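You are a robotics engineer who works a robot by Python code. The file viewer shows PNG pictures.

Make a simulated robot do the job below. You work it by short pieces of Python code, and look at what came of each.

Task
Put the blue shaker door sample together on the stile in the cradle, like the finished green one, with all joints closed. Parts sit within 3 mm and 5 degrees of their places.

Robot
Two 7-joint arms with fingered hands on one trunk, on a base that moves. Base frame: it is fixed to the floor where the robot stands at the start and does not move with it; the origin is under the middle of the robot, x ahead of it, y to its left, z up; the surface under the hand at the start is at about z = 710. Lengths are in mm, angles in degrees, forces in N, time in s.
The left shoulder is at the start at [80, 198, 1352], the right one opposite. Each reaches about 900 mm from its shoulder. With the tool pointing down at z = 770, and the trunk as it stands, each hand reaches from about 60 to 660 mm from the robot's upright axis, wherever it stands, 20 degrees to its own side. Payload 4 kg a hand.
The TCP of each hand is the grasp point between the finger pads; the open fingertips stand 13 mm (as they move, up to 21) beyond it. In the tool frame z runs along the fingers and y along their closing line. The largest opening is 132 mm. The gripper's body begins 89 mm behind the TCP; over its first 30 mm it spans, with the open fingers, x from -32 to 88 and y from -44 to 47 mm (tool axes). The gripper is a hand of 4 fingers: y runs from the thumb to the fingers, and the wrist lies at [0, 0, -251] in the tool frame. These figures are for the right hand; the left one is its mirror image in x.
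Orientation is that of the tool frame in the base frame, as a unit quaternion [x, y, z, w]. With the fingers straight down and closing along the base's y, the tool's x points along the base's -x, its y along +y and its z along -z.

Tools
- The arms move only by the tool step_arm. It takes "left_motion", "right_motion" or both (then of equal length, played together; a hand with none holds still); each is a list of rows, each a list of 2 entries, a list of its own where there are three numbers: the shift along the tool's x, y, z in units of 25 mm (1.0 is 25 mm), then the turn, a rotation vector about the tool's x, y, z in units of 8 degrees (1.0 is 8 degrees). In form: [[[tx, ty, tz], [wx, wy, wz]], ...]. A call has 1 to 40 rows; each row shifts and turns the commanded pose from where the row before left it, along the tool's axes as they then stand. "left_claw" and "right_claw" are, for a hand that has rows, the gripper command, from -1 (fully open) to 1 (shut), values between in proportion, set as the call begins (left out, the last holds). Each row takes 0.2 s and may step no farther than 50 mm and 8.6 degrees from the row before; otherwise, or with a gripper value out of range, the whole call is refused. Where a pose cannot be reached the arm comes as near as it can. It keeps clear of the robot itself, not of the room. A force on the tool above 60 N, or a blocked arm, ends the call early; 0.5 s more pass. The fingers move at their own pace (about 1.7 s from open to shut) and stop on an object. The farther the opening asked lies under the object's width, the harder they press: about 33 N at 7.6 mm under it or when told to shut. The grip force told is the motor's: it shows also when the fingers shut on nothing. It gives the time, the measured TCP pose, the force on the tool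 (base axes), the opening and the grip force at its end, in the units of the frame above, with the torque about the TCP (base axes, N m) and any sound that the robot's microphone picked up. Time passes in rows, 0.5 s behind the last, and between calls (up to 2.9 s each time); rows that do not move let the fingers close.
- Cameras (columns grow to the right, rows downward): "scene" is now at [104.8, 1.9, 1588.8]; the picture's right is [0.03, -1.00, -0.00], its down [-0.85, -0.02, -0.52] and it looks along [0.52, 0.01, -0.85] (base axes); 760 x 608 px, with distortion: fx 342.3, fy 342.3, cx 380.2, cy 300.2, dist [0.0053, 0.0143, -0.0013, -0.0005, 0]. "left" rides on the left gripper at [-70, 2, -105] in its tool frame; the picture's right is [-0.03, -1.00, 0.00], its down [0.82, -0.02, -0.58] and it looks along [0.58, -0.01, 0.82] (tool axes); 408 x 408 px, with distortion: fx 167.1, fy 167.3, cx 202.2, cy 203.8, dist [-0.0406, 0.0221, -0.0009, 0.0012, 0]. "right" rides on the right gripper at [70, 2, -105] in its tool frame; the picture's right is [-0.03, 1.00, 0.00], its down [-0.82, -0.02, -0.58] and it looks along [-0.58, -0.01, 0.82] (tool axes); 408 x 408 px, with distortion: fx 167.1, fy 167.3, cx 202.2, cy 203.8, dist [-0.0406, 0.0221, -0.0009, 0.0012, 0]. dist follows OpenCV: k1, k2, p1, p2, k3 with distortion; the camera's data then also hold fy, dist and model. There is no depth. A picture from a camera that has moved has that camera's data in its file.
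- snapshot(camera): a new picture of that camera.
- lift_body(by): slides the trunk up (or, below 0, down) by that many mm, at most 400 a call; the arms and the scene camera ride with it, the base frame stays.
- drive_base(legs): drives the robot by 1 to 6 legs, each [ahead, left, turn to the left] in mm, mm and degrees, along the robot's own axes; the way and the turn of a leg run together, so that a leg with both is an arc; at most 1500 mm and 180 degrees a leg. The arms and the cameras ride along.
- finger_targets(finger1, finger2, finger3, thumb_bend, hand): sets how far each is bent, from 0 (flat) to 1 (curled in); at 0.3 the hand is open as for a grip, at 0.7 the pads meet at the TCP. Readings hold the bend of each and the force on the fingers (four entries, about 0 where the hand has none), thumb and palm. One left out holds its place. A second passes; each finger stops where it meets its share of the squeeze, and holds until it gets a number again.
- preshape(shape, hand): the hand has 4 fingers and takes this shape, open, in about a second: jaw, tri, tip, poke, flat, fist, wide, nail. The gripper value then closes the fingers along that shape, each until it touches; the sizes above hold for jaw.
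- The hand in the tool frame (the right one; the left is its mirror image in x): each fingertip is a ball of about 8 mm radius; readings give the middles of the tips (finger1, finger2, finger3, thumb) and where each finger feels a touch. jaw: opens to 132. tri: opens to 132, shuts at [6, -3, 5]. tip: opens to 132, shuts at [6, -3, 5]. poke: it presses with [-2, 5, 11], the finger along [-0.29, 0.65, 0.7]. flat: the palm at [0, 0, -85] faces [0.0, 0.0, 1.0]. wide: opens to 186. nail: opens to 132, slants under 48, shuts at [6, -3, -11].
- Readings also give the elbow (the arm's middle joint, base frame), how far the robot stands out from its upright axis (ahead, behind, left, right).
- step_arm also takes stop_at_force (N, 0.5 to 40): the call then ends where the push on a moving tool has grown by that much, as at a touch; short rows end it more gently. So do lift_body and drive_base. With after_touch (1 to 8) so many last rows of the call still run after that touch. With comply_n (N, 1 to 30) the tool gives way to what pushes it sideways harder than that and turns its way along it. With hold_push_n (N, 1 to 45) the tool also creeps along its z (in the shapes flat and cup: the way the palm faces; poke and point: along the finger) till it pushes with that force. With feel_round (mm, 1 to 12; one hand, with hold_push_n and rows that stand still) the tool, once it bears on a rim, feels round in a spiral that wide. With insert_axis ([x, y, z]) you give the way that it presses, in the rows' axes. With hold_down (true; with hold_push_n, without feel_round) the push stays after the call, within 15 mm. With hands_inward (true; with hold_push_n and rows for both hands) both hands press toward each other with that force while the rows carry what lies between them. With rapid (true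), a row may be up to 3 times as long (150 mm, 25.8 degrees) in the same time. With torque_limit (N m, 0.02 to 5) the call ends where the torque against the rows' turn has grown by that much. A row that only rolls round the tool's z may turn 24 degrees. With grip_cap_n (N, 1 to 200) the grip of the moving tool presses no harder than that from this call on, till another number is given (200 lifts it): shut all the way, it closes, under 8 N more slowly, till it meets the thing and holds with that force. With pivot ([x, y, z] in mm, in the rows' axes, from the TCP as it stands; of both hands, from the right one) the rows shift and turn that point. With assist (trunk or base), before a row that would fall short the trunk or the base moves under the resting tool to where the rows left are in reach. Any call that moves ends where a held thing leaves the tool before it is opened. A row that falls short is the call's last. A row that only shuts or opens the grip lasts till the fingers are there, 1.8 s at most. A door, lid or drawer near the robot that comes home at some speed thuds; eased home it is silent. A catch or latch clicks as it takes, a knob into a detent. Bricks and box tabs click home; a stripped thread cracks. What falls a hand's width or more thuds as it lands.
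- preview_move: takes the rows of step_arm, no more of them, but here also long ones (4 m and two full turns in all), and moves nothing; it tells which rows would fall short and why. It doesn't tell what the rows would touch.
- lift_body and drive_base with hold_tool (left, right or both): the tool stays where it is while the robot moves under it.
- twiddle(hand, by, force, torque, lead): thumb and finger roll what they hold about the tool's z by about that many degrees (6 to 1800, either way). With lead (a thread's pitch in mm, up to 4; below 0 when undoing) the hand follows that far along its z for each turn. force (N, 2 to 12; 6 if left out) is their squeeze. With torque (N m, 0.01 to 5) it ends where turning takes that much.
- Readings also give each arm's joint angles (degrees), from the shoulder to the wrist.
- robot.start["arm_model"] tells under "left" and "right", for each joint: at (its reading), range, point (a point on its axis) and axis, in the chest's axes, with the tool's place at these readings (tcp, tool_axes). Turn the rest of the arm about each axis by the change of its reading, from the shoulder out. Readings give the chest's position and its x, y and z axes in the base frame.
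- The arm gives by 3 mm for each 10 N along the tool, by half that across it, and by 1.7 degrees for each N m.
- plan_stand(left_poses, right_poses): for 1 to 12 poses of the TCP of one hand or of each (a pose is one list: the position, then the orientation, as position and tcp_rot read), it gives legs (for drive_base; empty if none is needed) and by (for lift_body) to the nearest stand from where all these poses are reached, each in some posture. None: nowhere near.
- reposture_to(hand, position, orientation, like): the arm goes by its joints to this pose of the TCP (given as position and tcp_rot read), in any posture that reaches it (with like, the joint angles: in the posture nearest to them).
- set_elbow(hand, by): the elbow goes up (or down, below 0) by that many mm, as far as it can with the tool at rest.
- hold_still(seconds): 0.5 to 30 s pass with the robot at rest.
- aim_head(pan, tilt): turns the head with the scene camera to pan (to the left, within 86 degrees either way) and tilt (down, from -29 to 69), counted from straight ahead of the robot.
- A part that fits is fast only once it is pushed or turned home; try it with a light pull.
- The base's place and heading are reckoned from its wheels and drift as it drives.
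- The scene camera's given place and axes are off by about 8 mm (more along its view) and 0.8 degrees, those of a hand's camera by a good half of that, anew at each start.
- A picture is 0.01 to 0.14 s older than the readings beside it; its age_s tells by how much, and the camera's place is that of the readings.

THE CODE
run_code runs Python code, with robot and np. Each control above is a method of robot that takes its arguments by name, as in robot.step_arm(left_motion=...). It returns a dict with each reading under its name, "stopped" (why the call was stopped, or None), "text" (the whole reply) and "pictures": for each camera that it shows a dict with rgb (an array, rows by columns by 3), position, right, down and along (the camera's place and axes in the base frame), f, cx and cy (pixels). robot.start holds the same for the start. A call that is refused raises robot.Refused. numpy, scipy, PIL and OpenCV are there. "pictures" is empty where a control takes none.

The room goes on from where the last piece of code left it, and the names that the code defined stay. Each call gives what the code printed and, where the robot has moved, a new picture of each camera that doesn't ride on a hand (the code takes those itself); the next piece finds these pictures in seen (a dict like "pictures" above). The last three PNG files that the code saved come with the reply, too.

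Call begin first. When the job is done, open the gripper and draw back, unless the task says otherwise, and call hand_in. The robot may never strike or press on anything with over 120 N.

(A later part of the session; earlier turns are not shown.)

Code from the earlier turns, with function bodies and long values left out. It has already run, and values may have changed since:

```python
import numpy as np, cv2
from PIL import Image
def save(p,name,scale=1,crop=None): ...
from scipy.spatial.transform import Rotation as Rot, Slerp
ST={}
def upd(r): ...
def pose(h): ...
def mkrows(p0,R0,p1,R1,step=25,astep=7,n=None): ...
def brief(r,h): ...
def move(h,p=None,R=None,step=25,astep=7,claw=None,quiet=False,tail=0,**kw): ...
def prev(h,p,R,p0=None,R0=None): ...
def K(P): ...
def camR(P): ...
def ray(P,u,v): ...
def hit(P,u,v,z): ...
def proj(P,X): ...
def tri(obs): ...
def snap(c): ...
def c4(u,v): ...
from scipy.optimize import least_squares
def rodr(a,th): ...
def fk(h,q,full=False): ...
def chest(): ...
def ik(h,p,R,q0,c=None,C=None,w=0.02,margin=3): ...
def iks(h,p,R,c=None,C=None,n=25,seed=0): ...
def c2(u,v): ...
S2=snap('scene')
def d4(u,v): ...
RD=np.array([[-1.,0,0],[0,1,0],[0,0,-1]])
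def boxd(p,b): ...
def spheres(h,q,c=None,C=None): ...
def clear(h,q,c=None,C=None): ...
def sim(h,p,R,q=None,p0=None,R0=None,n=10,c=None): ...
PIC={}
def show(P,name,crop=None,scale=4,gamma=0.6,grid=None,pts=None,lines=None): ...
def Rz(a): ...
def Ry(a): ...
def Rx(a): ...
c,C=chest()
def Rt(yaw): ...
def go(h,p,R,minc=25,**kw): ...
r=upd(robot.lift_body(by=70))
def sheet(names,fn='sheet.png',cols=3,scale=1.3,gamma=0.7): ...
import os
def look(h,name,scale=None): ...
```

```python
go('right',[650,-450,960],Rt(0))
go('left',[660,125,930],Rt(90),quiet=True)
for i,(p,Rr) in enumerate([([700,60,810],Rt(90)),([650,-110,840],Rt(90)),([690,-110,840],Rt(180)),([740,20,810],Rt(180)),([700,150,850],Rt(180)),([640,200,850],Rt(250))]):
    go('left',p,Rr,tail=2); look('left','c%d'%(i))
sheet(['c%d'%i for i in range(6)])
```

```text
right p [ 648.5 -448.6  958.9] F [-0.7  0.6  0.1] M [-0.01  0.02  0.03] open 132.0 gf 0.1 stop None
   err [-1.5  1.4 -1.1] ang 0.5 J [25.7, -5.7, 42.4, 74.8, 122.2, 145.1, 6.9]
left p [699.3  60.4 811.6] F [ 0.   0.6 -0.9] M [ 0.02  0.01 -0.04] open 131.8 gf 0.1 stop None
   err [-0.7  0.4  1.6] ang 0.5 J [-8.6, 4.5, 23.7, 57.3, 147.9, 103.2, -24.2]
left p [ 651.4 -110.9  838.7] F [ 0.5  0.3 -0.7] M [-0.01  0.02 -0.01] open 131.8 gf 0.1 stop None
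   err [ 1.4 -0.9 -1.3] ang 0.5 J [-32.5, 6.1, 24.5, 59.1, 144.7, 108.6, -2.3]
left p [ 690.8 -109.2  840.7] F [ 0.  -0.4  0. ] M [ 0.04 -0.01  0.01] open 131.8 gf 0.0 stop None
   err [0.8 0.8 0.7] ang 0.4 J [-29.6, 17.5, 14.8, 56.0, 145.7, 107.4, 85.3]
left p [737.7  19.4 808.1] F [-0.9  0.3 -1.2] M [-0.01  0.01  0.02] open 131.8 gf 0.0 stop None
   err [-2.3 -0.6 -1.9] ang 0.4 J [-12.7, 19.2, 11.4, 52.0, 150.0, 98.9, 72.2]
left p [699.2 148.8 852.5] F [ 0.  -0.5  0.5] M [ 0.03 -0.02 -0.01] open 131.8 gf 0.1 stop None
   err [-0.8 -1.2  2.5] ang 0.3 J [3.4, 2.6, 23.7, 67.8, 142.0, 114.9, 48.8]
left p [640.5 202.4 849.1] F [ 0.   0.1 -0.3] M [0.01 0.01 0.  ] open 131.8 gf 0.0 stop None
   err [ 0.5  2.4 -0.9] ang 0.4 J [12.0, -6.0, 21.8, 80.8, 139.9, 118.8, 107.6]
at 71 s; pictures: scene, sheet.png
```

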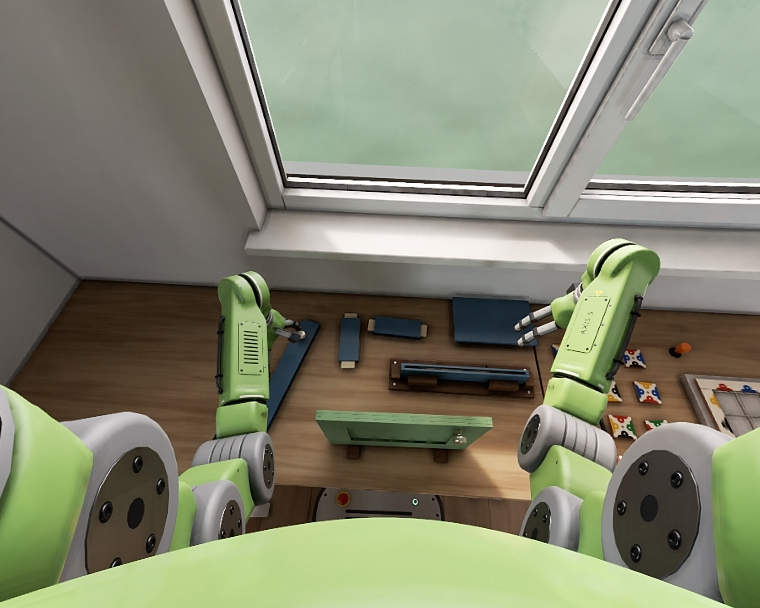

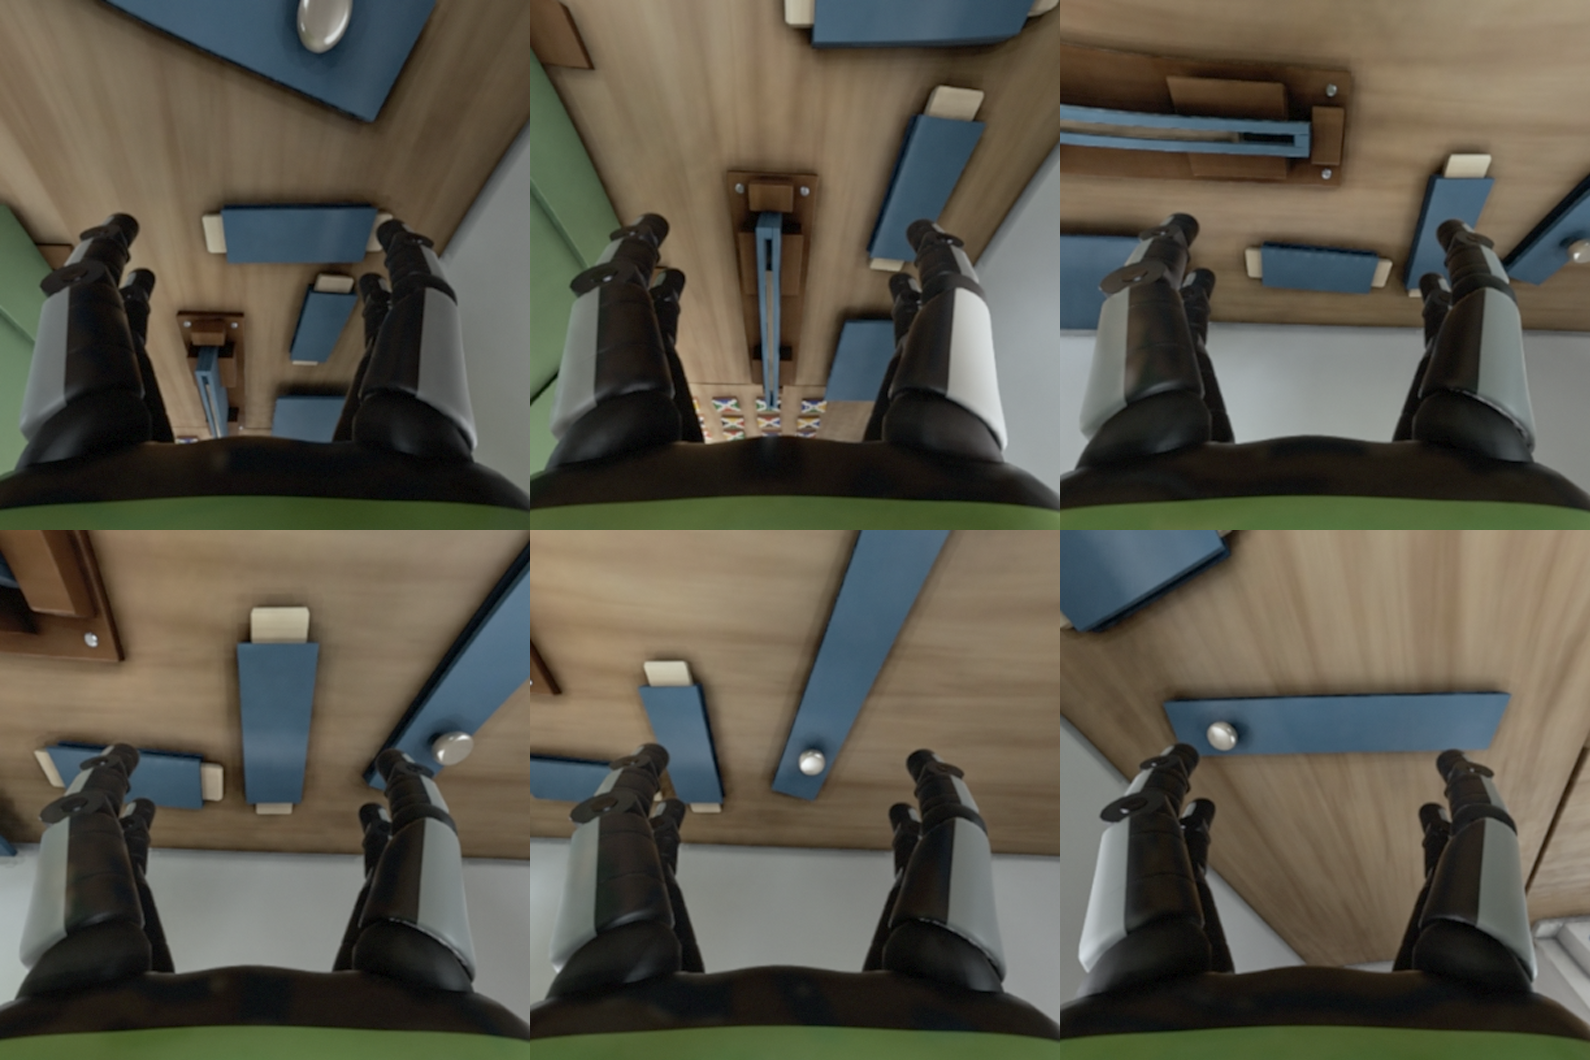

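```python
from scipy.ndimage import map_coordinates, gaussian_filter
for n in ['b1','b4','b7','c0','c3']:
    P=PIC[n]; p,Rr=P['tcp']; print(n,Rr.T@(P['position']-p), (Rr.T@camR(P)).round(3).T.ravel())
def s(n,u,v,col,row): return (PIC[n],(u-530*col+.5)/1.3-.5,(v-530*row+.5)/1.3-.5)
# rough corners
print('stile1 R far',tri([s('b2',1264,152,2,0),s('b4',795,721,1,1),s('b5',260,146,0,0)]))
print('stile1 R near',tri([s('b2',1260,115,2,0),s('b4',771,721,1,1),s('b5',290,146,0,0)]))
print('stile1 L near',tri([s('b1',856,119,1,0),s('b7',1339,235,2,0),s('b0',493,115,0,0)]))
print('stile1 L far',tri([s('b1',853,152,1,0),s('b7',1316,235,2,0),s('b0',477,144,0,0)]))
for n,o in [('A nl',[s('c3',319,645,0,1),s('c4',697,686,1,1),s('c0',222,210,0,0)]),('A nr',[s('c3',238,645,0,1),s('c4',640,686,1,1),s('c0',229,263,0,0)]),
 ('A fl',[s('c3',303,802,0,1),s('c0',373,210,0,0)]),('A fr',[s('c3',246,802,0,1),s('c0',362,262,0,0)]),
 ('B nl',[s('c1',922,118,1,0),s('c3',201,760,0,1),s('c2',1377,256,2,0)]),('B fl',[s('c1',984,123,1,0),s('c3',201,808,0,1),s('c2',1370,293,2,0)]),
 ('B nr',[s('c2',1263,249,2,0),s('c0',293,361,0,0)]),('B fr',[s('c2',1262,287,2,0),s('c0',324,364,0,0)]),
 ('S2 fr',[s('c5',1166,704,2,1),s('c4',775,792,1,1)]),('S2 fl',[s('c4',815,800,1,1),(PIC['s3'],240+250/4,270+201/4)]),
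 ('S2 nr',[s('c5',1510,694,2,1),(S2,*d4(100,693))]),('S2 nl',[s('c5',1489,749,2,1),(S2,*d4(28,665))]),
 ('P nl',[s('b0',275,231,0,0),s('b6',677,171,1,0),s('b8',231,803,0,1)]),('P nr',[s('b0',78,231,0,0),s('b2',1232,246,2,0),s('b4',889,765,1,1)]),
 ('P fr',[s('b2',1258,338,2,0),s('b4',1030,763,1,1),s('b8',28,759,0,1)]),('P fl',[s('b0',272,317,0,0),s('b3',514,763,0,1)])]:
    print(n,tri(o))
```

```text
b1 [  67.99    0.4  -105.44] [-0.02  1.   -0.   -0.82 -0.02 -0.58 -0.58 -0.01  0.82]
b4 [  67.55    0.86 -105.81] [-0.03  1.   -0.   -0.82 -0.02 -0.58 -0.57 -0.01  0.82]
b7 [  70.9    0.9 -103.7] [-0.03  1.   -0.   -0.81 -0.02 -0.58 -0.58 -0.01  0.82]
c0 [ -69.09    2.98 -103.49] [-0.03 -1.   -0.    0.82 -0.02 -0.58  0.58 -0.02  0.82]
c3 [ -69.79    0.77 -105.34] [-0.02 -1.    0.    0.82 -0.02 -0.58  0.58 -0.01  0.82]
stile1 R far (array([ 636.43, -454.87,  790.32]), [array([-0.8,  0.5]), array([-1. , -0.8]), array([-0.7, -0. ])])
stile1 R near (array([ 619.39, -454.28,  790.11]), [array([-1.2,  0.8]), array([-2.2, -1. ]), array([-1.8, -0. ])])
stile1 L near (array([ 626.65, -118.75,  772.31]), [array([ 0.7, -1.2]), array([-1.4, -1.4]), array([ 2.1, -1. ])])
stile1 L far (array([ 645.54, -117.71,  770.13]), [array([ 0.6, -1.3]), array([-1.1, -1. ]), array([ 1.1, -0.2])])
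A nl (array([665.49,  57.92, 732.74]), [array([ 1.8, -3.4]), array([-0.2, -0.4]), array([2.7, 0.8])])
A nr (array([667.11,   1.87, 731.51]), [array([ 1.1, -2.9]), array([-1.3, -0.4]), array([ 2.1, -0.2])])
A fl (array([795.29,  62.06, 738.46]), [array([ 0.8, -2.4]), array([2.7, 1.4])])
A fr (array([803.55,   4.05, 731.53]), [array([ 0.4, -1.4]), array([1.3, 0.8])])
B nl (array([764.39, -41.71, 716.86]), [array([1.7, 0. ]), array([-0.1, -0.9]), array([ 0.1, -0.3])])
B fl (array([812.83, -44.99, 730.84]), [array([3.7, 1.1]), array([ 0.1, -1.8]), array([ 0.5, -0.7])])
B nr (array([ 748.46, -178.08,  732.21]), [array([ 0.1, -0.2]), array([0.1, 0.1])])
B fr (array([ 798.94, -184.8 ,  735.28]), [array([ 0.5, -2. ]), array([1.4, 1.2])])
S2 fr (array([776.18, 131.16, 740.79]), [array([-2. , -0.1]), array([ 0.7, -1.2])])
S2 fl (array([783.55, 176.8 , 745.92]), [array([-0.9, -0.8]), array([-0.5, -0.4])])
S2 nr (array([453.75, 235.68, 719.57]), [array([-0.1,  0.5]), array([0.2, 0.1])])
S2 nl (array([470.5 , 287.55, 724.23]), [array([ 0.3, -1. ]), array([-0.5, -0.3])])
P nl (array([ 739.05, -277.59,  730.71]), [array([-0.2,  0.5]), array([ 0.8, -0.3]), array([0.1, 0.3])])
P nr (array([ 736.26, -523.62,  723.4 ]), [array([0.4, 0.5]), array([-0.9,  1.8]), array([-2.3, -1.1])])
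P fr (array([ 880.65, -520.56,  732.71]), [array([-0.1,  0.7]), array([-2.1, -1.1]), array([-1.1,  0.1])])
P fl (array([ 897.68, -280.78,  724.61]), [array([-0.1,  0.3]), array([-0.2, -0.4])])
at 71 s; pictures: none, as the robot has not moved
```

```python
def mkmask(polys,sc,vcut):
    m=np.zeros((408,408),np.uint8)
    for p in polys: cv2.fillPoly(m,[np.round(np.array(p)/sc).astype(np.int32)],1)
    m[int(vcut/sc):]=1
    return cv2.dilate(m,np.ones((7,7),np.uint8))>0
MASK={'right':mkmask([[(160,750),(160,560),(205,440),(250,405),(298,420),(285,500),(330,515),(322,640),(362,745)],[(665,745),(703,620),(692,510),(735,490),(720,410),(760,392),(825,430),(875,510),(868,750)]],2.5,730),
 'left':mkmask([[(25,710),(25,650),(60,430),(120,350),(185,322),(218,345),(200,405),(243,420),(235,540),(272,680)],[(510,680),(555,540),(548,420),(590,410),(575,345),(610,332),(672,365),(708,460),(735,700)]],2,665)}
def adj(P,dc,di=None):
    Q=dict(P); Rc=camR(P); U,_,Vt=np.linalg.svd(Rc); Rc=U@Vt
    pos=np.array(P['position'],float)+Rc@dc[:3]; Rc=Rc@Rot.from_rotvec(np.radians(dc[3:])).as_matrix()
    if di is not None:
        pos=pos+di[:3]; Rc=Rot.from_rotvec(np.radians(di[3:])).as_matrix()@Rc
    Q['position']=pos; Q['right'],Q['down'],Q['along']=Rc.T; return Q
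def fproj(P,X):
    Xc=(X-P['position'])@camR(P); x=Xc[:,0]/Xc[:,2]; y=Xc[:,1]/Xc[:,2]; k1,k2,p1,p2,k3=P['dist']; r2=x*x+y*y; f=1+k1*r2+k2*r2*r2
    return np.stack([P['f']*(x*f+2*p1*x*y+p2*(r2+2*x*x))+P['cx'],P['fy']*(y*f+p1*(r2+2*y*y)+2*p2*x*y)+P['cy']],1),Xc[:,2]
# box: (centre, R, half sizes); edges as (axis, s1, s2)
def box_edges(b):
    c,Rb,hs=b; out=[]
    for ax in range(3):
        i,j=[k for k in range(3) if k!=ax]
        for si in(-1,1):
            for sj in(-1,1):
                a=np.zeros(3);a[i]=si;a[j]=sj;bb=a.copy();a[ax]=-1;bb[ax]=1
                out.append((a,bb,(i,si),(j,sj)))
    return out
def bpt(b,u): return b[0]+(np.atleast_2d(u)*b[2])@b[1].T
def facing(b,f,o):
    n=b[1][:,f[0]]*f[1]; return n@(o-b[0]-n*b[2][f[0]])>0
def blines(b): return [(bpt(b,a)[0],bpt(b,bb)[0]) for a,bb,_,_ in box_edges(b)]
def chan(P):
    if 'ch' not in P:
        a=P['rgb'].astype(float); P['ch']=gaussian_filter(a[...,2]-a[...,0],0.6)
    return P['ch']
def find_edges(P,Q,b,rng=3,ok=None,mask=None,thr=5,spacing=5):
    ch=chan(P); out=[]; o=Q['position']; cuv=fproj(Q,b[0][None])[0][0]; H,W=ch.shape
    for a,bb,f1,f2 in box_edges(b):
        if facing(b,f1,o)==facing(b,f2,o): continue
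        if ok and not ok(a,bb): continue
        L=np.linalg.norm((bb-a)*b[2]); n=max(3,int(L/spacing)); t=np.linspace(0,1,n+2)[1:-1]
        U=a+(bb-a)*t[:,None]; uv,z=fproj(Q,bpt(b,U)); uv2,_=fproj(Q,bpt(b,U+(bb-a)*1e-3))
        Ui=U.copy(); Ui[:,f1[0]]-=f1[1]*0.3/b[2][f1[0]]; Ui[:,f2[0]]-=f2[1]*0.3/b[2][f2[0]]; uvi,_=fproj(Q,bpt(b,Ui))
        for k in range(n):
            u,v=uv[k]
            if z[k]<30 or not(6<u<W-7 and 6<v<H-7): continue
            Xc=(bpt(b,U[k])[0]-o)@camR(Q)
            if np.hypot(Xc[0],Xc[1])/Xc[2]>1.9: continue
            if mask is not None and mask[int(v),int(u)]: continue
            d=uv2[k]-uv[k]; d/=np.linalg.norm(d); nn=np.array([-d[1],d[0]])
            if nn@(uvi[k]-uv[k])<0: nn=-nn
            ss=np.arange(-rng-1,rng+1.01,0.25); pr=np.mean([map_coordinates(ch,[v+ss*nn[1]+e*d[1],u+ss*nn[0]+e*d[0]],order=1,mode='nearest') for e in(-1,0,1)],0)
            g=(pr[8:]-pr[:-8])/2; sg=ss[4:-4]; i=g.argmax()
            if g[i]<thr or i==0 or i==len(g)-1: continue
            w=np.maximum(g-0.6*g[i],0)*(np.abs(sg-sg[i])<2); s0=(w*sg).sum()/w.sum()
            out.append((U[k],uv[k]+s0*nn,nn))
    return out
names=['b%d'%i for i in range(10)]+['c%d'%i for i in range(6)]
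G0=dict(z0=710,T=19,W=55,W2=55,Lr=138,Ls=340,s1x=633,s1y=-287,s1a=89,s1z=778,ax=733,ay=31,aa=1,bx=780,by=-112,ba=84,s2x=622,s2y=207,s2a=-18,px=808,py=-399,pa=89,pz=735,Lp=240,Wp=152)
def boxes(g):
    T=g['T'];z=g['z0']+T/2
    return {'s1':(np.array([g['s1x'],g['s1y'],g['s1z']-g['W2']/2]),Rz(g['s1a']),np.array([g['Ls']/2,T/2,g['W2']/2])),
    'A':(np.array([g['ax'],g['ay'],z]),Rz(g['aa']),np.array([g['Lr']/2,g['W']/2,T/2])),
    'B':(np.array([g['bx'],g['by'],z]),Rz(g['ba']),np.array([g['Lr']/2,g['W']/2,T/2])),
    's2':(np.array([g['s2x'],g['s2y'],z]),Rz(g['s2a']),np.array([g['Ls']/2,g['W2']/2,T/2])),
    'P':(np.array([g['px'],g['py'],g['pz']-3]),Rz(g['pa']),np.array([g['Lp']/2,g['Wp']/2,3]))}
OK={'s1':lambda a,b:a[2]>0 and b[2]>0,'A':lambda a,b:a[2]==b[2] and (a[2]>0 or a[1]==b[1]),'B':lambda a,b:a[2]==b[2] and (a[2]>0 or a[1]==b[1]),'s2':lambda a,b:a[2]==b[2],'P':lambda a,b:a[2]==b[2]}
keys=list(G0); nk=len(keys)
def unpack(x):
    return dict(zip(keys,x[:nk])),{'right':x[nk:nk+6],'left':x[nk+6:nk+12]},x[nk+12:].reshape(-1,6)
x=np.r_[[G0[k] for k in keys],np.zeros(12+6*len(names))]
for it,rng in enumerate([9,6,4,3,2.5]):
    g,dc,di=unpack(x); B=boxes(g); E=[]
    for i,n in enumerate(names):
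        P=PIC[n]; Q=adj(P,dc[P['hand']],di[i])
        for k,b in B.items():
            e=find_edges(P,Q,b,rng,OK[k],MASK[P['hand']])
            if len(e)>3: E.append((i,k,np.array([a[0] for a in e]),np.array([a[1] for a in e]),np.array([a[2] for a in e])))
    def res(x,raw=False):
        g,dc,di=unpack(x); B=boxes(g); Qs=[adj(PIC[n],dc[PIC[n]['hand']],di[i]) for i,n in enumerate(names)]
        r=np.concatenate([((fproj(Qs[i],bpt(B[k],U))[0]-uv)*nn).sum(1) for i,k,U,uv,nn in E])
        if raw: return r
        sc=max(0.4,rng/6); r=np.sign(r)*np.sqrt(np.log1p((r/sc)**2))*sc/0.8
        return np.r_[r,(x[nk:nk+12]/np.tile([4,4,4,.6,.6,.6],2)),(di/[.8,.8,.8,.2,.2,.2]).ravel()]
    sol=least_squares(res,x,max_nfev=12); x=sol.x; r=res(x,True); print(it,len(r),np.median(np.abs(r)))
g,dc,di=unpack(x); print({k:round(v,1) for k,v in g.items()}); print(dc); print(di)
sd=np.sqrt(np.diag(np.linalg.inv(sol.jac.T@sol.jac))); print(dict(zip(keys,sd[:nk].round(1))),sd[nk:nk+12])
B=boxes(g); LL=sum([blines(b) for b in B.values()],[])
for n in('b0','c3'):
    i=names.index(n); show(adj(PIC[n],dc[PIC[n]['hand']],di[i]),n,(0,0,408,300),3,lines=sum([blines(B[k]) for k in (['s1','P','B'] if n=='b0' else ['A','B','s2'])],[]))
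```

```text
0 3183 0.16112521122027212
1 3331 0.15987346576923817
2 3369 0.16108079745218137
3 3352 0.15479220657597811
4 3330 0.15132462576537814
{'z0': np.float64(708.6), 'T': np.float64(20.0), 'W': np.float64(56.3), 'W2': np.float64(55.4), 'Lr': np.float64(139.7), 'Ls': np.float64(339.9), 's1x': np.float64(630.6), 's1y': np.float64(-289.1), 's1a': np.float64(88.8), 's1z': np.float64(778.9), 'ax': np.float64(735.6), 'ay': np.float64(33.0), 'aa': np.float64(1.9), 'bx': np.float64(782.2), 'by': np.float64(-109.6), 'ba': np.float64(85.5), 's2x': np.float64(626.5), 's2y': np.float64(206.9), 's2a': np.float64(-17.2), 'px': np.float64(807.4), 'py': np.float64(-400.0), 'pa': np.float64(88.8), 'pz': np.float64(741.8), 'Lp': np.float64(239.4), 'Wp': np.float64(151.7)}
{'right': array([ 0.01,  1.84, -7.84, -0.37, -0.07, -0.11]), 'left': array([ 3.37, -1.59,  0.55,  0.16,  0.22, -0.03])}
[[-0.22 -0.2  -0.07  0.06 -0.05 -0.18]
 [-0.74  0.96  0.01  0.01  0.08 -0.15]
 [ 0.82  0.19  0.63  0.18 -0.11 -0.06]
 [-0.42 -0.17 -0.06 -0.06 -0.05  0.03]
 [-0.28  0.13 -0.09 -0.09 -0.06 -0.02]
 [ 0.32  0.28 -0.61 -0.12 -0.02  0.13]
 [-0.21  0.18  0.45 -0.06 -0.01  0.1 ]
 [-0.9  -0.28  0.49 -0.09 -0.09  0.04]
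 [ 0.82 -0.43 -1.   -0.16 -0.06  0.01]
 [-0.27 -0.46  0.3   0.03 -0.16  0.11]
 [-0.01  0.5   0.53  0.05 -0.03  0.02]
 [ 0.45 -0.17 -0.28  0.07 -0.03 -0.01]
 [ 0.34  0.07 -0.07  0.15 -0.13  0.07]
 [ 0.01 -0.52 -0.06 -0.1   0.02  0.02]
 [ 0.27  0.31 -0.09 -0.01 -0.08 -0.01]
 [ 0.02 -0.37 -0.08 -0.11 -0.06 -0.08]]
{'z0': np.float64(1.9), 'T': np.float64(0.1), 'W': np.float64(0.2), 'W2': np.float64(0.2), 'Lr': np.float64(0.4), 'Ls': np.float64(0.9), 's1x': np.float64(0.3), 's1y': np.float64(0.4), 's1a': np.float64(0.1), 's1z': np.float64(2.0), 'ax': np.float64(0.6), 'ay': np.float64(0.5), 'aa': np.float64(0.2), 'bx': np.float64(0.5), 'by': np.float64(0.5), 'ba': np.float64(0.2), 's2x': np.float64(0.8), 's2y': np.float64(0.7), 's2a': np.float64(0.1), 'px': np.float64(0.6), 'py': np.float64(0.5), 'pa': np.float64(0.1), 'pz': np.float64(1.9), 'Lp': np.float64(0.5), 'Wp': np.float64(0.5)} [0.36 1.19 1.62 0.09 0.09 0.1  0.58 1.25 1.61 0.12 0.12 0.11]
at 71 s; pictures: b0.png, c3.png
```

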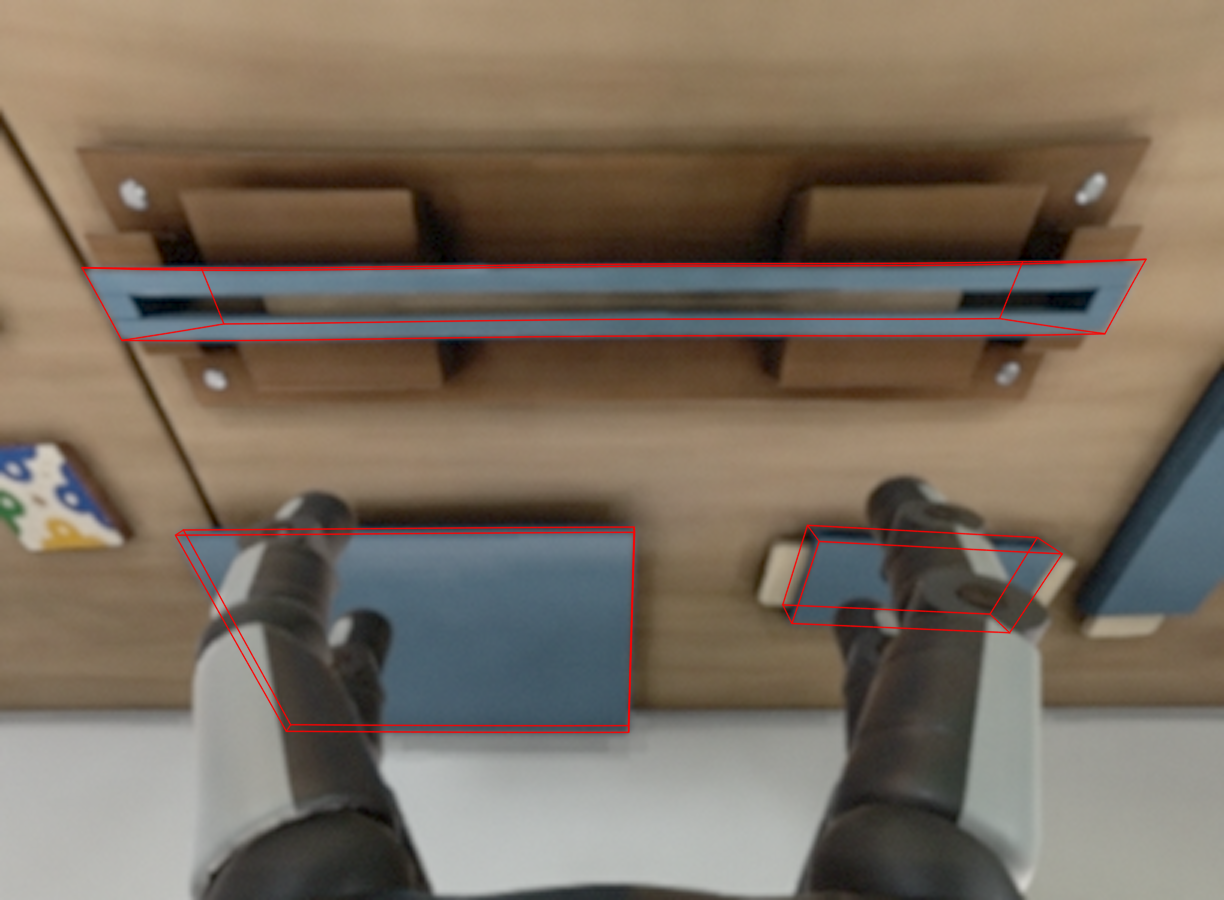

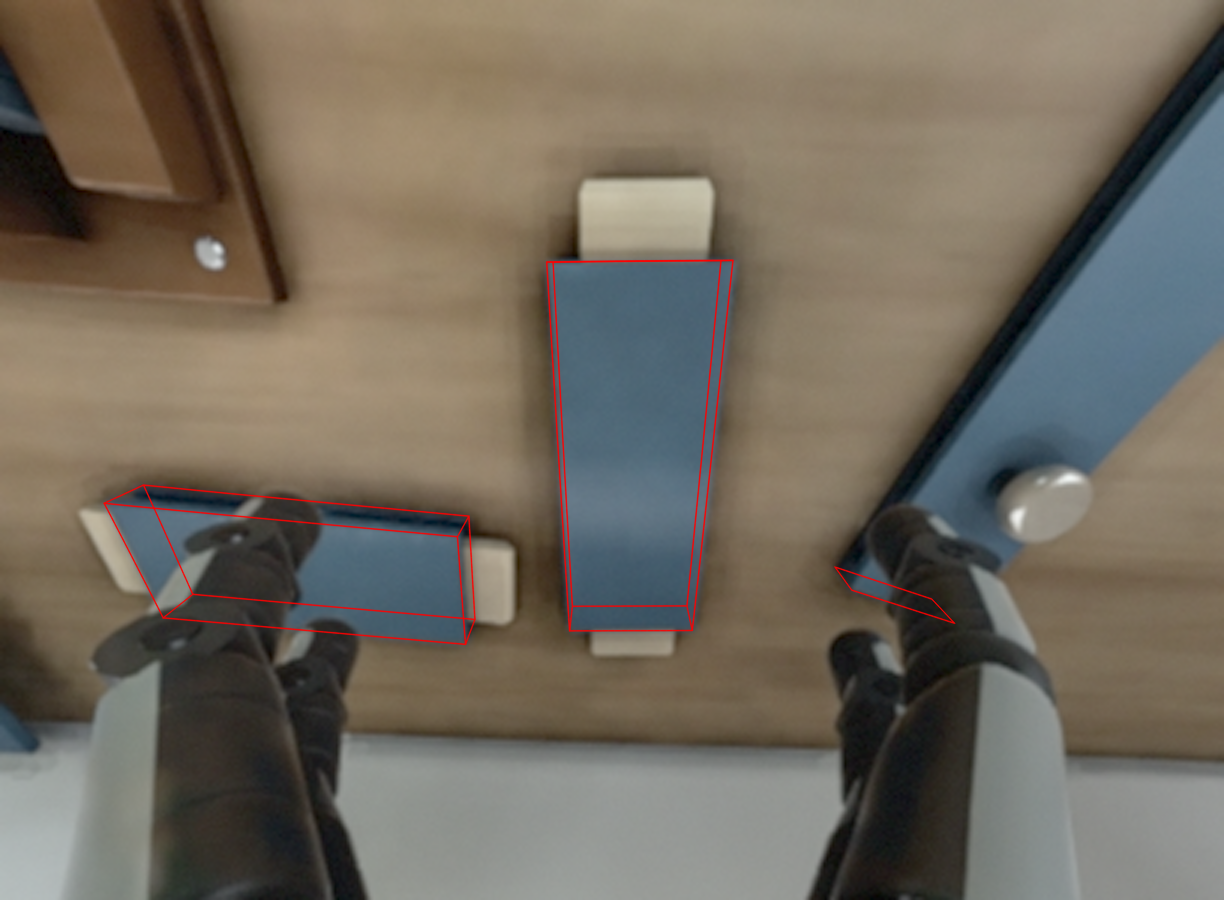

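```python
G=dict(g); DC={k:v.copy() for k,v in dc.items()}; DI={n:di[i].copy() for i,n in enumerate(names)}; BX=boxes(G)
def cam(n):
    P=PIC[n]; return adj(P,DC[P['hand']],DI.get(n))
def ortho(n,o,ex,ey,xr,yr,res=8,gamma=0.6,tick=10):
    Q=cam(n) if isinstance(n,str) else n
    xs=np.arange(xr[0],xr[1],1/res); ys=np.arange(yr[1],yr[0],-1/res); XX,YY=np.meshgrid(xs,ys)
    X=np.array(o)+XX.reshape(-1,1)*np.array(ex)+YY.reshape(-1,1)*np.array(ey)
    uv,z=fproj(Q,X); uv=uv.astype(np.float32).reshape(*XX.shape,2)
    a=cv2.remap(Q['rgb'].astype(np.float32)/255,uv[...,0],uv[...,1],cv2.INTER_CUBIC).clip(0,1)**gamma
    a=np.ascontiguousarray((a*255).astype(np.uint8))
    for t in range(int(np.ceil(xr[0]/tick))*tick,int(xr[1]),tick):
        u=int(round((t-xr[0])*res)); cv2.line(a,(u,0),(u,8),(255,255,0),1); cv2.putText(a,str(t),(u-10,20),0,.38,(255,255,0),1)
        for s_ in range(int(np.ceil(yr[0]/tick))*tick,int(yr[1]),tick): cv2.circle(a,(u,int(round((yr[1]-s_)*res))),1,(255,0,0),-1)
    for t in range(int(np.ceil(yr[0]/tick))*tick,int(yr[1]),tick):
        v=int(round((yr[1]-t)*res)); cv2.line(a,(0,v),(8,v),(255,255,0),1); cv2.putText(a,str(t),(10,v+4),0,.38,(255,255,0),1)
    return a
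def out(ims,fn,ax=0):
    H=max(i.shape[0] for i in ims);W=max(i.shape[1] for i in ims)
    ims=[np.pad(i,((0,H-i.shape[0] if ax else 4),(0,4 if ax else W-i.shape[1]),(0,0))) for i in ims]
    Image.fromarray(np.concatenate(ims,ax)).save(fn)
c1,R1,h1=BX['s1']; top=c1+[0,0,h1[2]]
out([ortho('b1',top,R1[:,0],R1[:,1],(80,185),(-18,18),10),ortho('b2',top,-R1[:,0],R1[:,1],(80,185),(-18,18),10),ortho('b4',top,-R1[:,0],R1[:,1],(80,185),(-18,18),10)],'m.png')
cA,RA,hA=BX['A']
out([ortho('c3',cA+[0,0,4],-RA[:,0],RA[:,1],(50,110),(-35,35),10),ortho('c3',cA+[0,0,4],RA[:,0],RA[:,1],(50,110),(-35,35),10)],'t.png',1)
show('c0','z',(140,135,320,225),7,0.5)
```

```text
at 71 s; pictures: m.png, t.png, z.png
```

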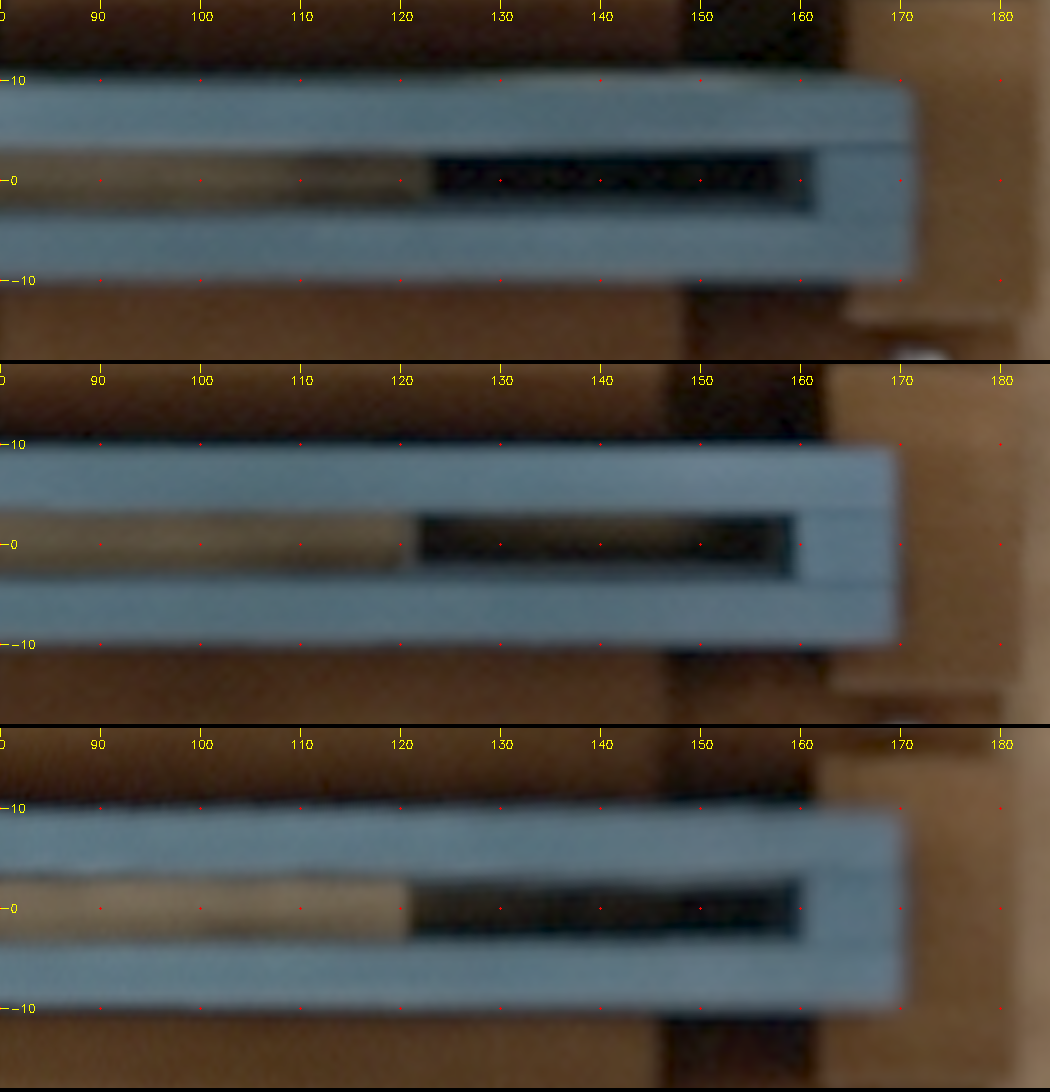

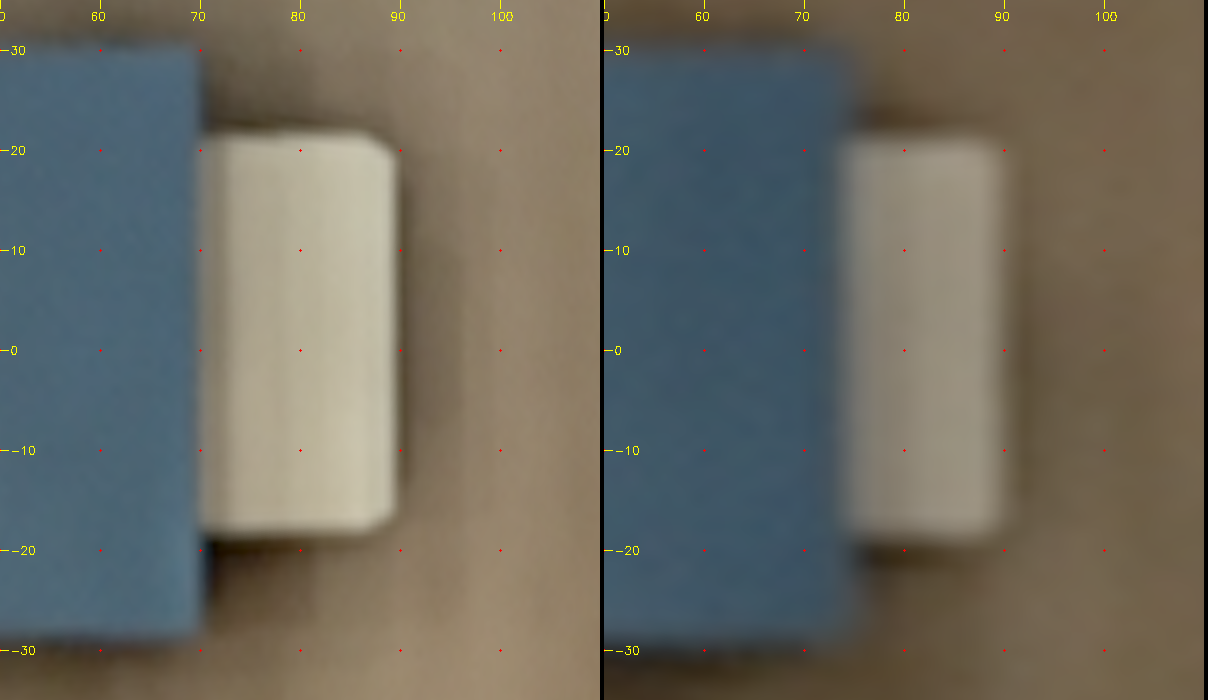

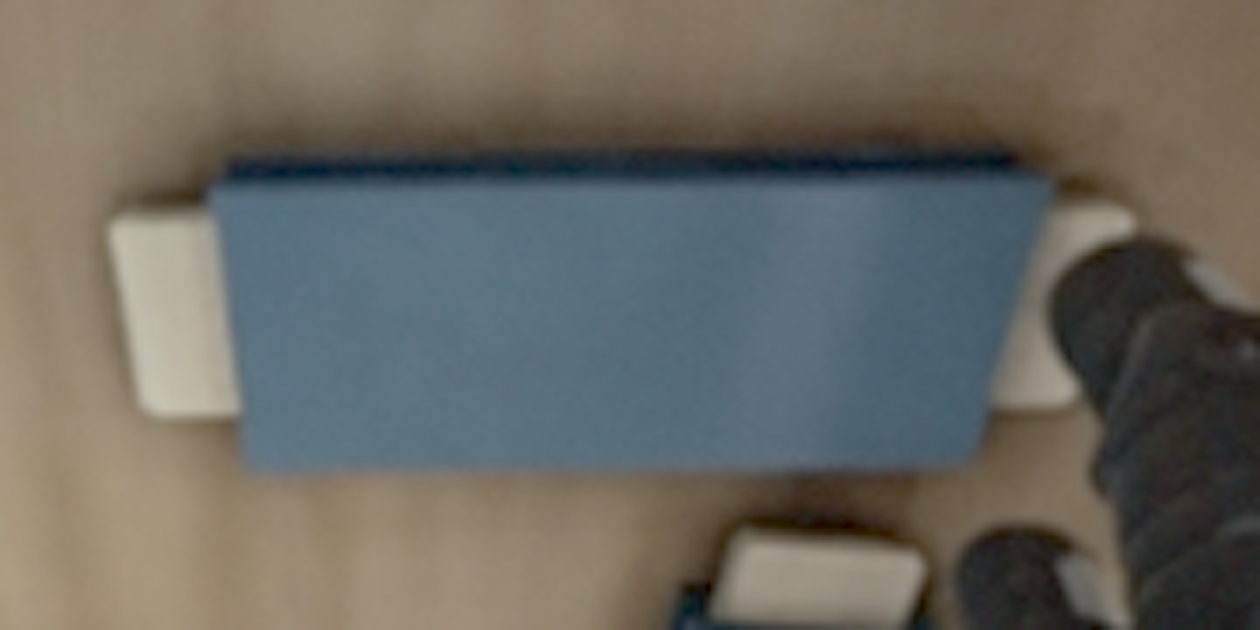

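```python
out([show('c0','z',(190,280,290,345),8,0.4),show('c2','z',(0,160,100,265),6,0.4)],'z.png',1)
out([show('b9','z2',(55,100,270,260),5,0.45)],'z2.png')
for n,u,v in [('b0',300,237.5),('b0',30,237.5),('b1',250,246.5),('b2',60,249.5),('c2',200,250)]:
    print(n,hit(cam(n),u,v,709))
```

```text
b0 [909.56 -71.09 709.  ]
b0 [ 895.19 -699.59  709.  ]
b1 [901.81 -63.51 709.  ]
b2 [ 888.   -726.24  709.  ]
c2 [ 904.04 -104.87  709.  ]
at 71 s; pictures: z.png, z2.png
```

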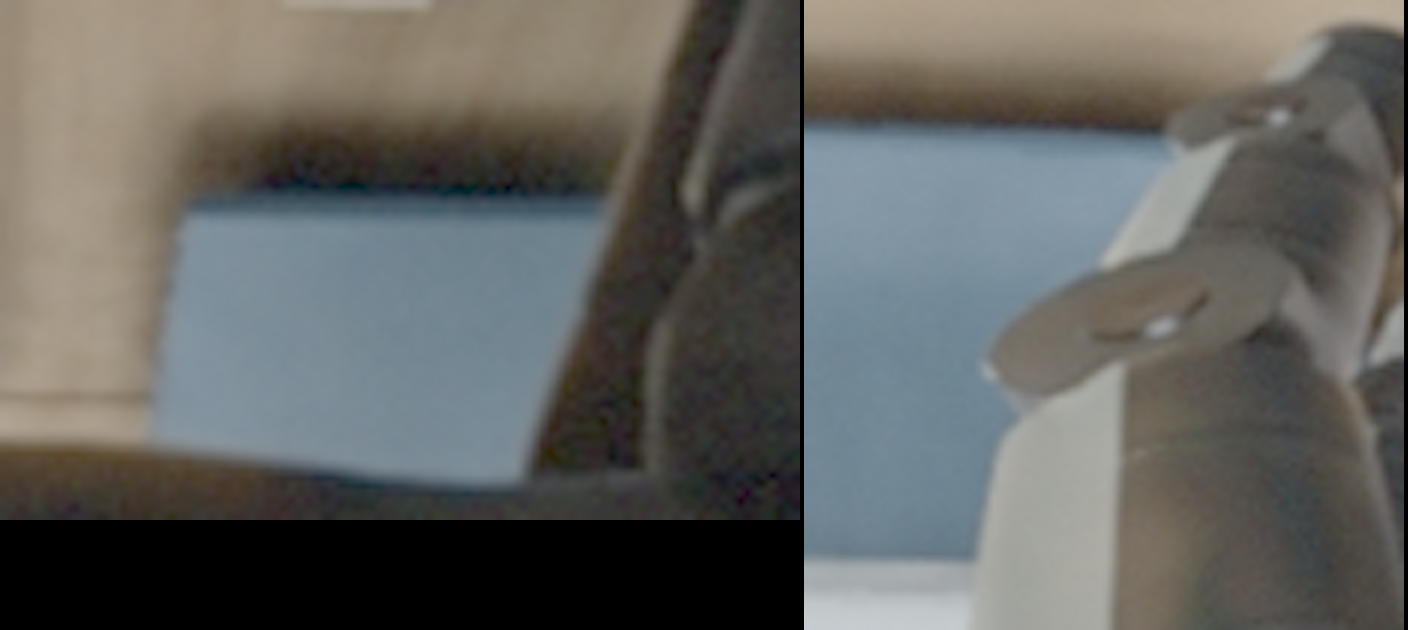

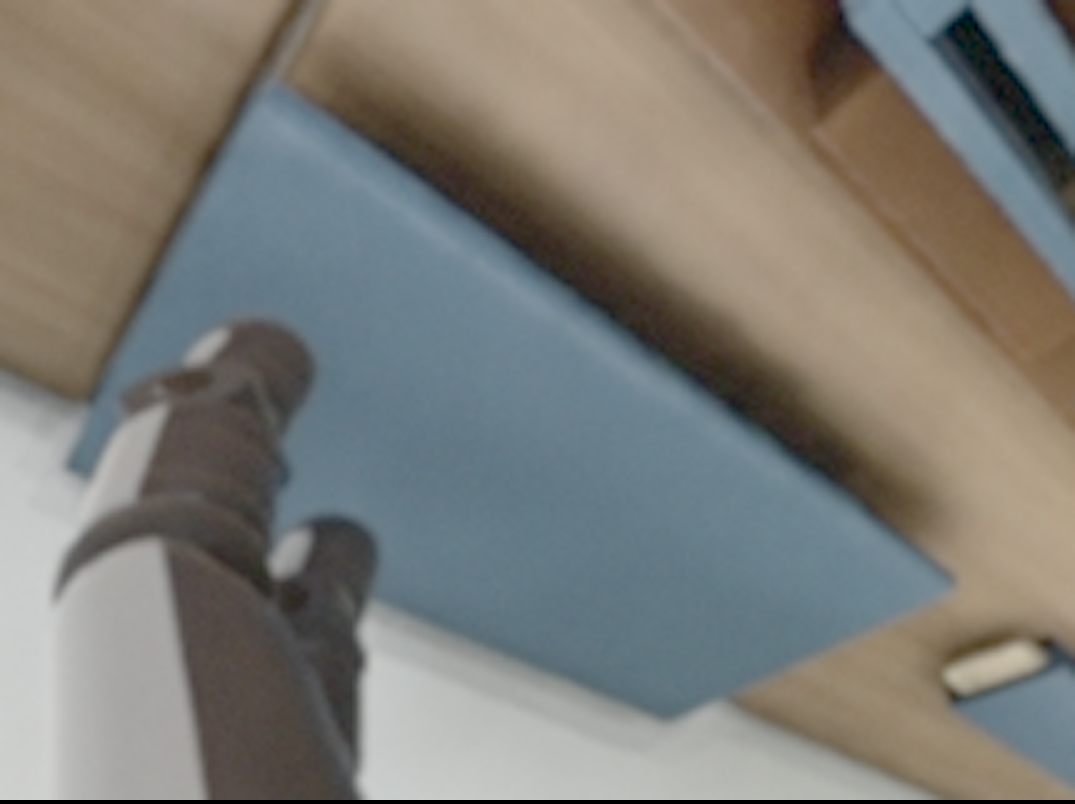

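```python
Z=[[0,0,0],[0,0,0]]
def claw(h,v,n=1,**kw):
    r=upd(robot.step_arm(**{h+'_motion':[Z]*n,h+'_claw':v},**kw)); return r
def tips(h): return np.array(ST[h+'_fingertips'])
ps=[]
for v in [-0.6,-0.3,0,0.3,0.6,0.8,1,-1]:
    claw('right',v); print(v,ST['right_opening'],ST['right_bend'],tips('right').ravel(),ST['right_grasp_force']); ps.append(ST['right_position'])
    if v in(0,0.8): look('right','f%g'%v); look('scene','fs%g'%v)
print(np.array(ps),np.std(ps,0))
out([show('f0','z',None,1.6),show('f0.8','z',None,1.6)],'z.png',1)
r=upd(robot.preshape(shape='wide',hand='right')); print(r['text'])
for v in [-0.8,-0.6,-0.4,-1]:
    claw('right',v); print(v,ST['right_opening'],ST['right_bend'],tips('right').ravel(),ST['right_grasp_force'])
    if v==-0.6: look('right','fw'); look('scene','fsw')
out([show('fw','z2',None,1.6),show('fsw','z2',(480,230,680,400),4)],'z2.png',1)
r=upd(robot.preshape(shape='jaw',hand='right'))
```

```text
-0.6 89.5 [0.47, 0.47, 0.47, 0.4] [ 17.8  45.4   6.6 -18.   45.2   6.7 -17.9 -44.8   6.9  17.7 -52.4   7.4] 0.0
-0.3 82.5 [0.45, 0.45, 0.45, 0.45] [ 18.2  48.8   5.4 -18.   49.    4.9 -17.8 -49.5   5.1  17.9 -50.6   5.1] 0.0
0 63.9 [0.51, 0.51, 0.51, 0.5] [ 18.3  40.3   6.4 -17.3  40.7   6.9 -17.8 -39.9   5.4  18.  -39.7   5.6] 0.0
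0.3 45.3 [0.56, 0.56, 0.56, 0.56] [ 17.4  29.8   5.4 -18.4  29.7   4.4 -18.  -30.    5.2  17.8 -31.    5.4] 0.1
0.6 24.4 [0.64, 0.64, 0.64, 0.62] [ 18.4  17.8   4.3 -17.5  18.6   4.  -18.4 -17.4   4.3  18.2 -19.3   4.9] 0.0
0.8 13.3 [0.68, 0.68, 0.68, 0.66] [ 17.7  12.5   4.6 -17.5  13.    4.7 -18.5 -12.7   5.2  18.6 -12.7   4.4] 0.1
1 0.0 [0.71, 0.71, 0.71, 0.7] [ 18.2   6.7   5.  -17.6   5.6   4.9 -18.4  -4.5   4.6  18.4  -4.    5.3] 32.6
-1 131.3 [0.3, 0.3, 0.3, 0.31] [ 17.8  73.4   6.5 -17.6  73.4   5.7 -17.9 -72.9   6.8  17.8 -74.1   5.4] 0.0
[[ 648.7 -448.7  959.1]
 [ 648.8 -448.8  959.1]
 [ 648.8 -448.8  959.1]
 [ 648.7 -448.8  959.1]
 [ 648.8 -448.8  959.1]
 [ 648.8 -448.8  959.1]
 [ 648.7 -448.7  959.1]
 [ 648.7 -448.7  959.1]] [0.05 0.05 0.  ]
t: 81.7
left_position: [640.7, 202.3, 849.1]
left_tcp_rot: [0.821, 0.571, 0.0, 0.001]
left_force: [-0.1, -0.8, 0.1]
left_moment: [-0.02, 0.01, -0.03]
left_opening: 131.8
left_grasp_force: 0.0
left_shape: jaw
left_bend: [0.3, 0.3, 0.3, 0.3]
left_finger forces: [0.1, 0.0, 0.0, 0.1, 0.1, 0.1]
left_fingertips: [[-18.0, 73.8, 5.1], [18.7, 73.5, 5.5], [18.3, -73.8, 5.3], [-17.7, -73.2, 5.3]]
left_joint angles: [12.0, -6.0, 21.8, 80.8, 139.8, 118.8, 107.5]
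left_elbow: [339.7, 135.4, 1102.9]
right_position: [648.7, -448.8, 959.2]
right_tcp_rot: [0.002, 1.0, 0.0, -0.001]
right_force: [-1.2, -0.2, 0.1]
right_moment: [-0.02, -0.01, 0.02]
right_opening: 184.9
right_grasp_force: 0.0
right_shape: wide
right_bend: [0.03, 0.03, 0.03, 0.0]
right_finger forces: [0.0, 0.0, 0.0, 0.0, 0.1, 0.1]
right_fingertips: [[17.5, 101.4, -11.9], [-17.5, 101.0, -12.1], [-18.2, -100.8, -12.1], [18.0, -101.4, -14.2]]
right_joint angles: [25.7, -6.5, 43.8, 72.4, 125.0, 141.4, 9.6]
right_elbow: [378.3, -317.2, 1142.7]
trunk travel left (down, up): [-834.0, 6.0]
robot x, y, heading: [197.5, -72.8, 0.0]
stands out: [532.0, 275.0, 334.0, 488.0]
chest position: [199.0, -73.1, 1421.2]
chest axes: [[1.0, 0.0005, -0.0018], [-0.0005, 1.0, 0.0003], [0.0018, -0.0003, 1.0]]
head pan, tilt: [1.6, 58.7]
-0.8 163.4 [0.15, 0.15, 0.15, 0.05] [ 18.4  90.1  -5.7 -18.1  90.9  -4.4 -18.1 -91.4  -5.4  18.4 -91.1  -6. ] 0.0
-0.6 145.0 [0.23, 0.22, 0.22, 0.18] [ 18.4  82.5   0.4 -18.3  82.8   0.2 -17.6 -83.3   0.2  17.7 -82.3   1.2] 0.0
-0.4 129.4 [0.32, 0.32, 0.32, 0.31] [ 18.2  69.1   6.3 -17.7  71.    5.6 -18.  -70.6   6.3  18.3 -72.1   5.6] 0.1
-1 186.0 [0.02, 0.01, 0.01, 0.0] [  17.7  102.3  -12.1  -18.4  101.5  -13.4  -18.1 -102.3  -13.2   17.8 -100.3  -14.1] 0.0
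at 88 s; pictures: scene, z.png, z2.png
```

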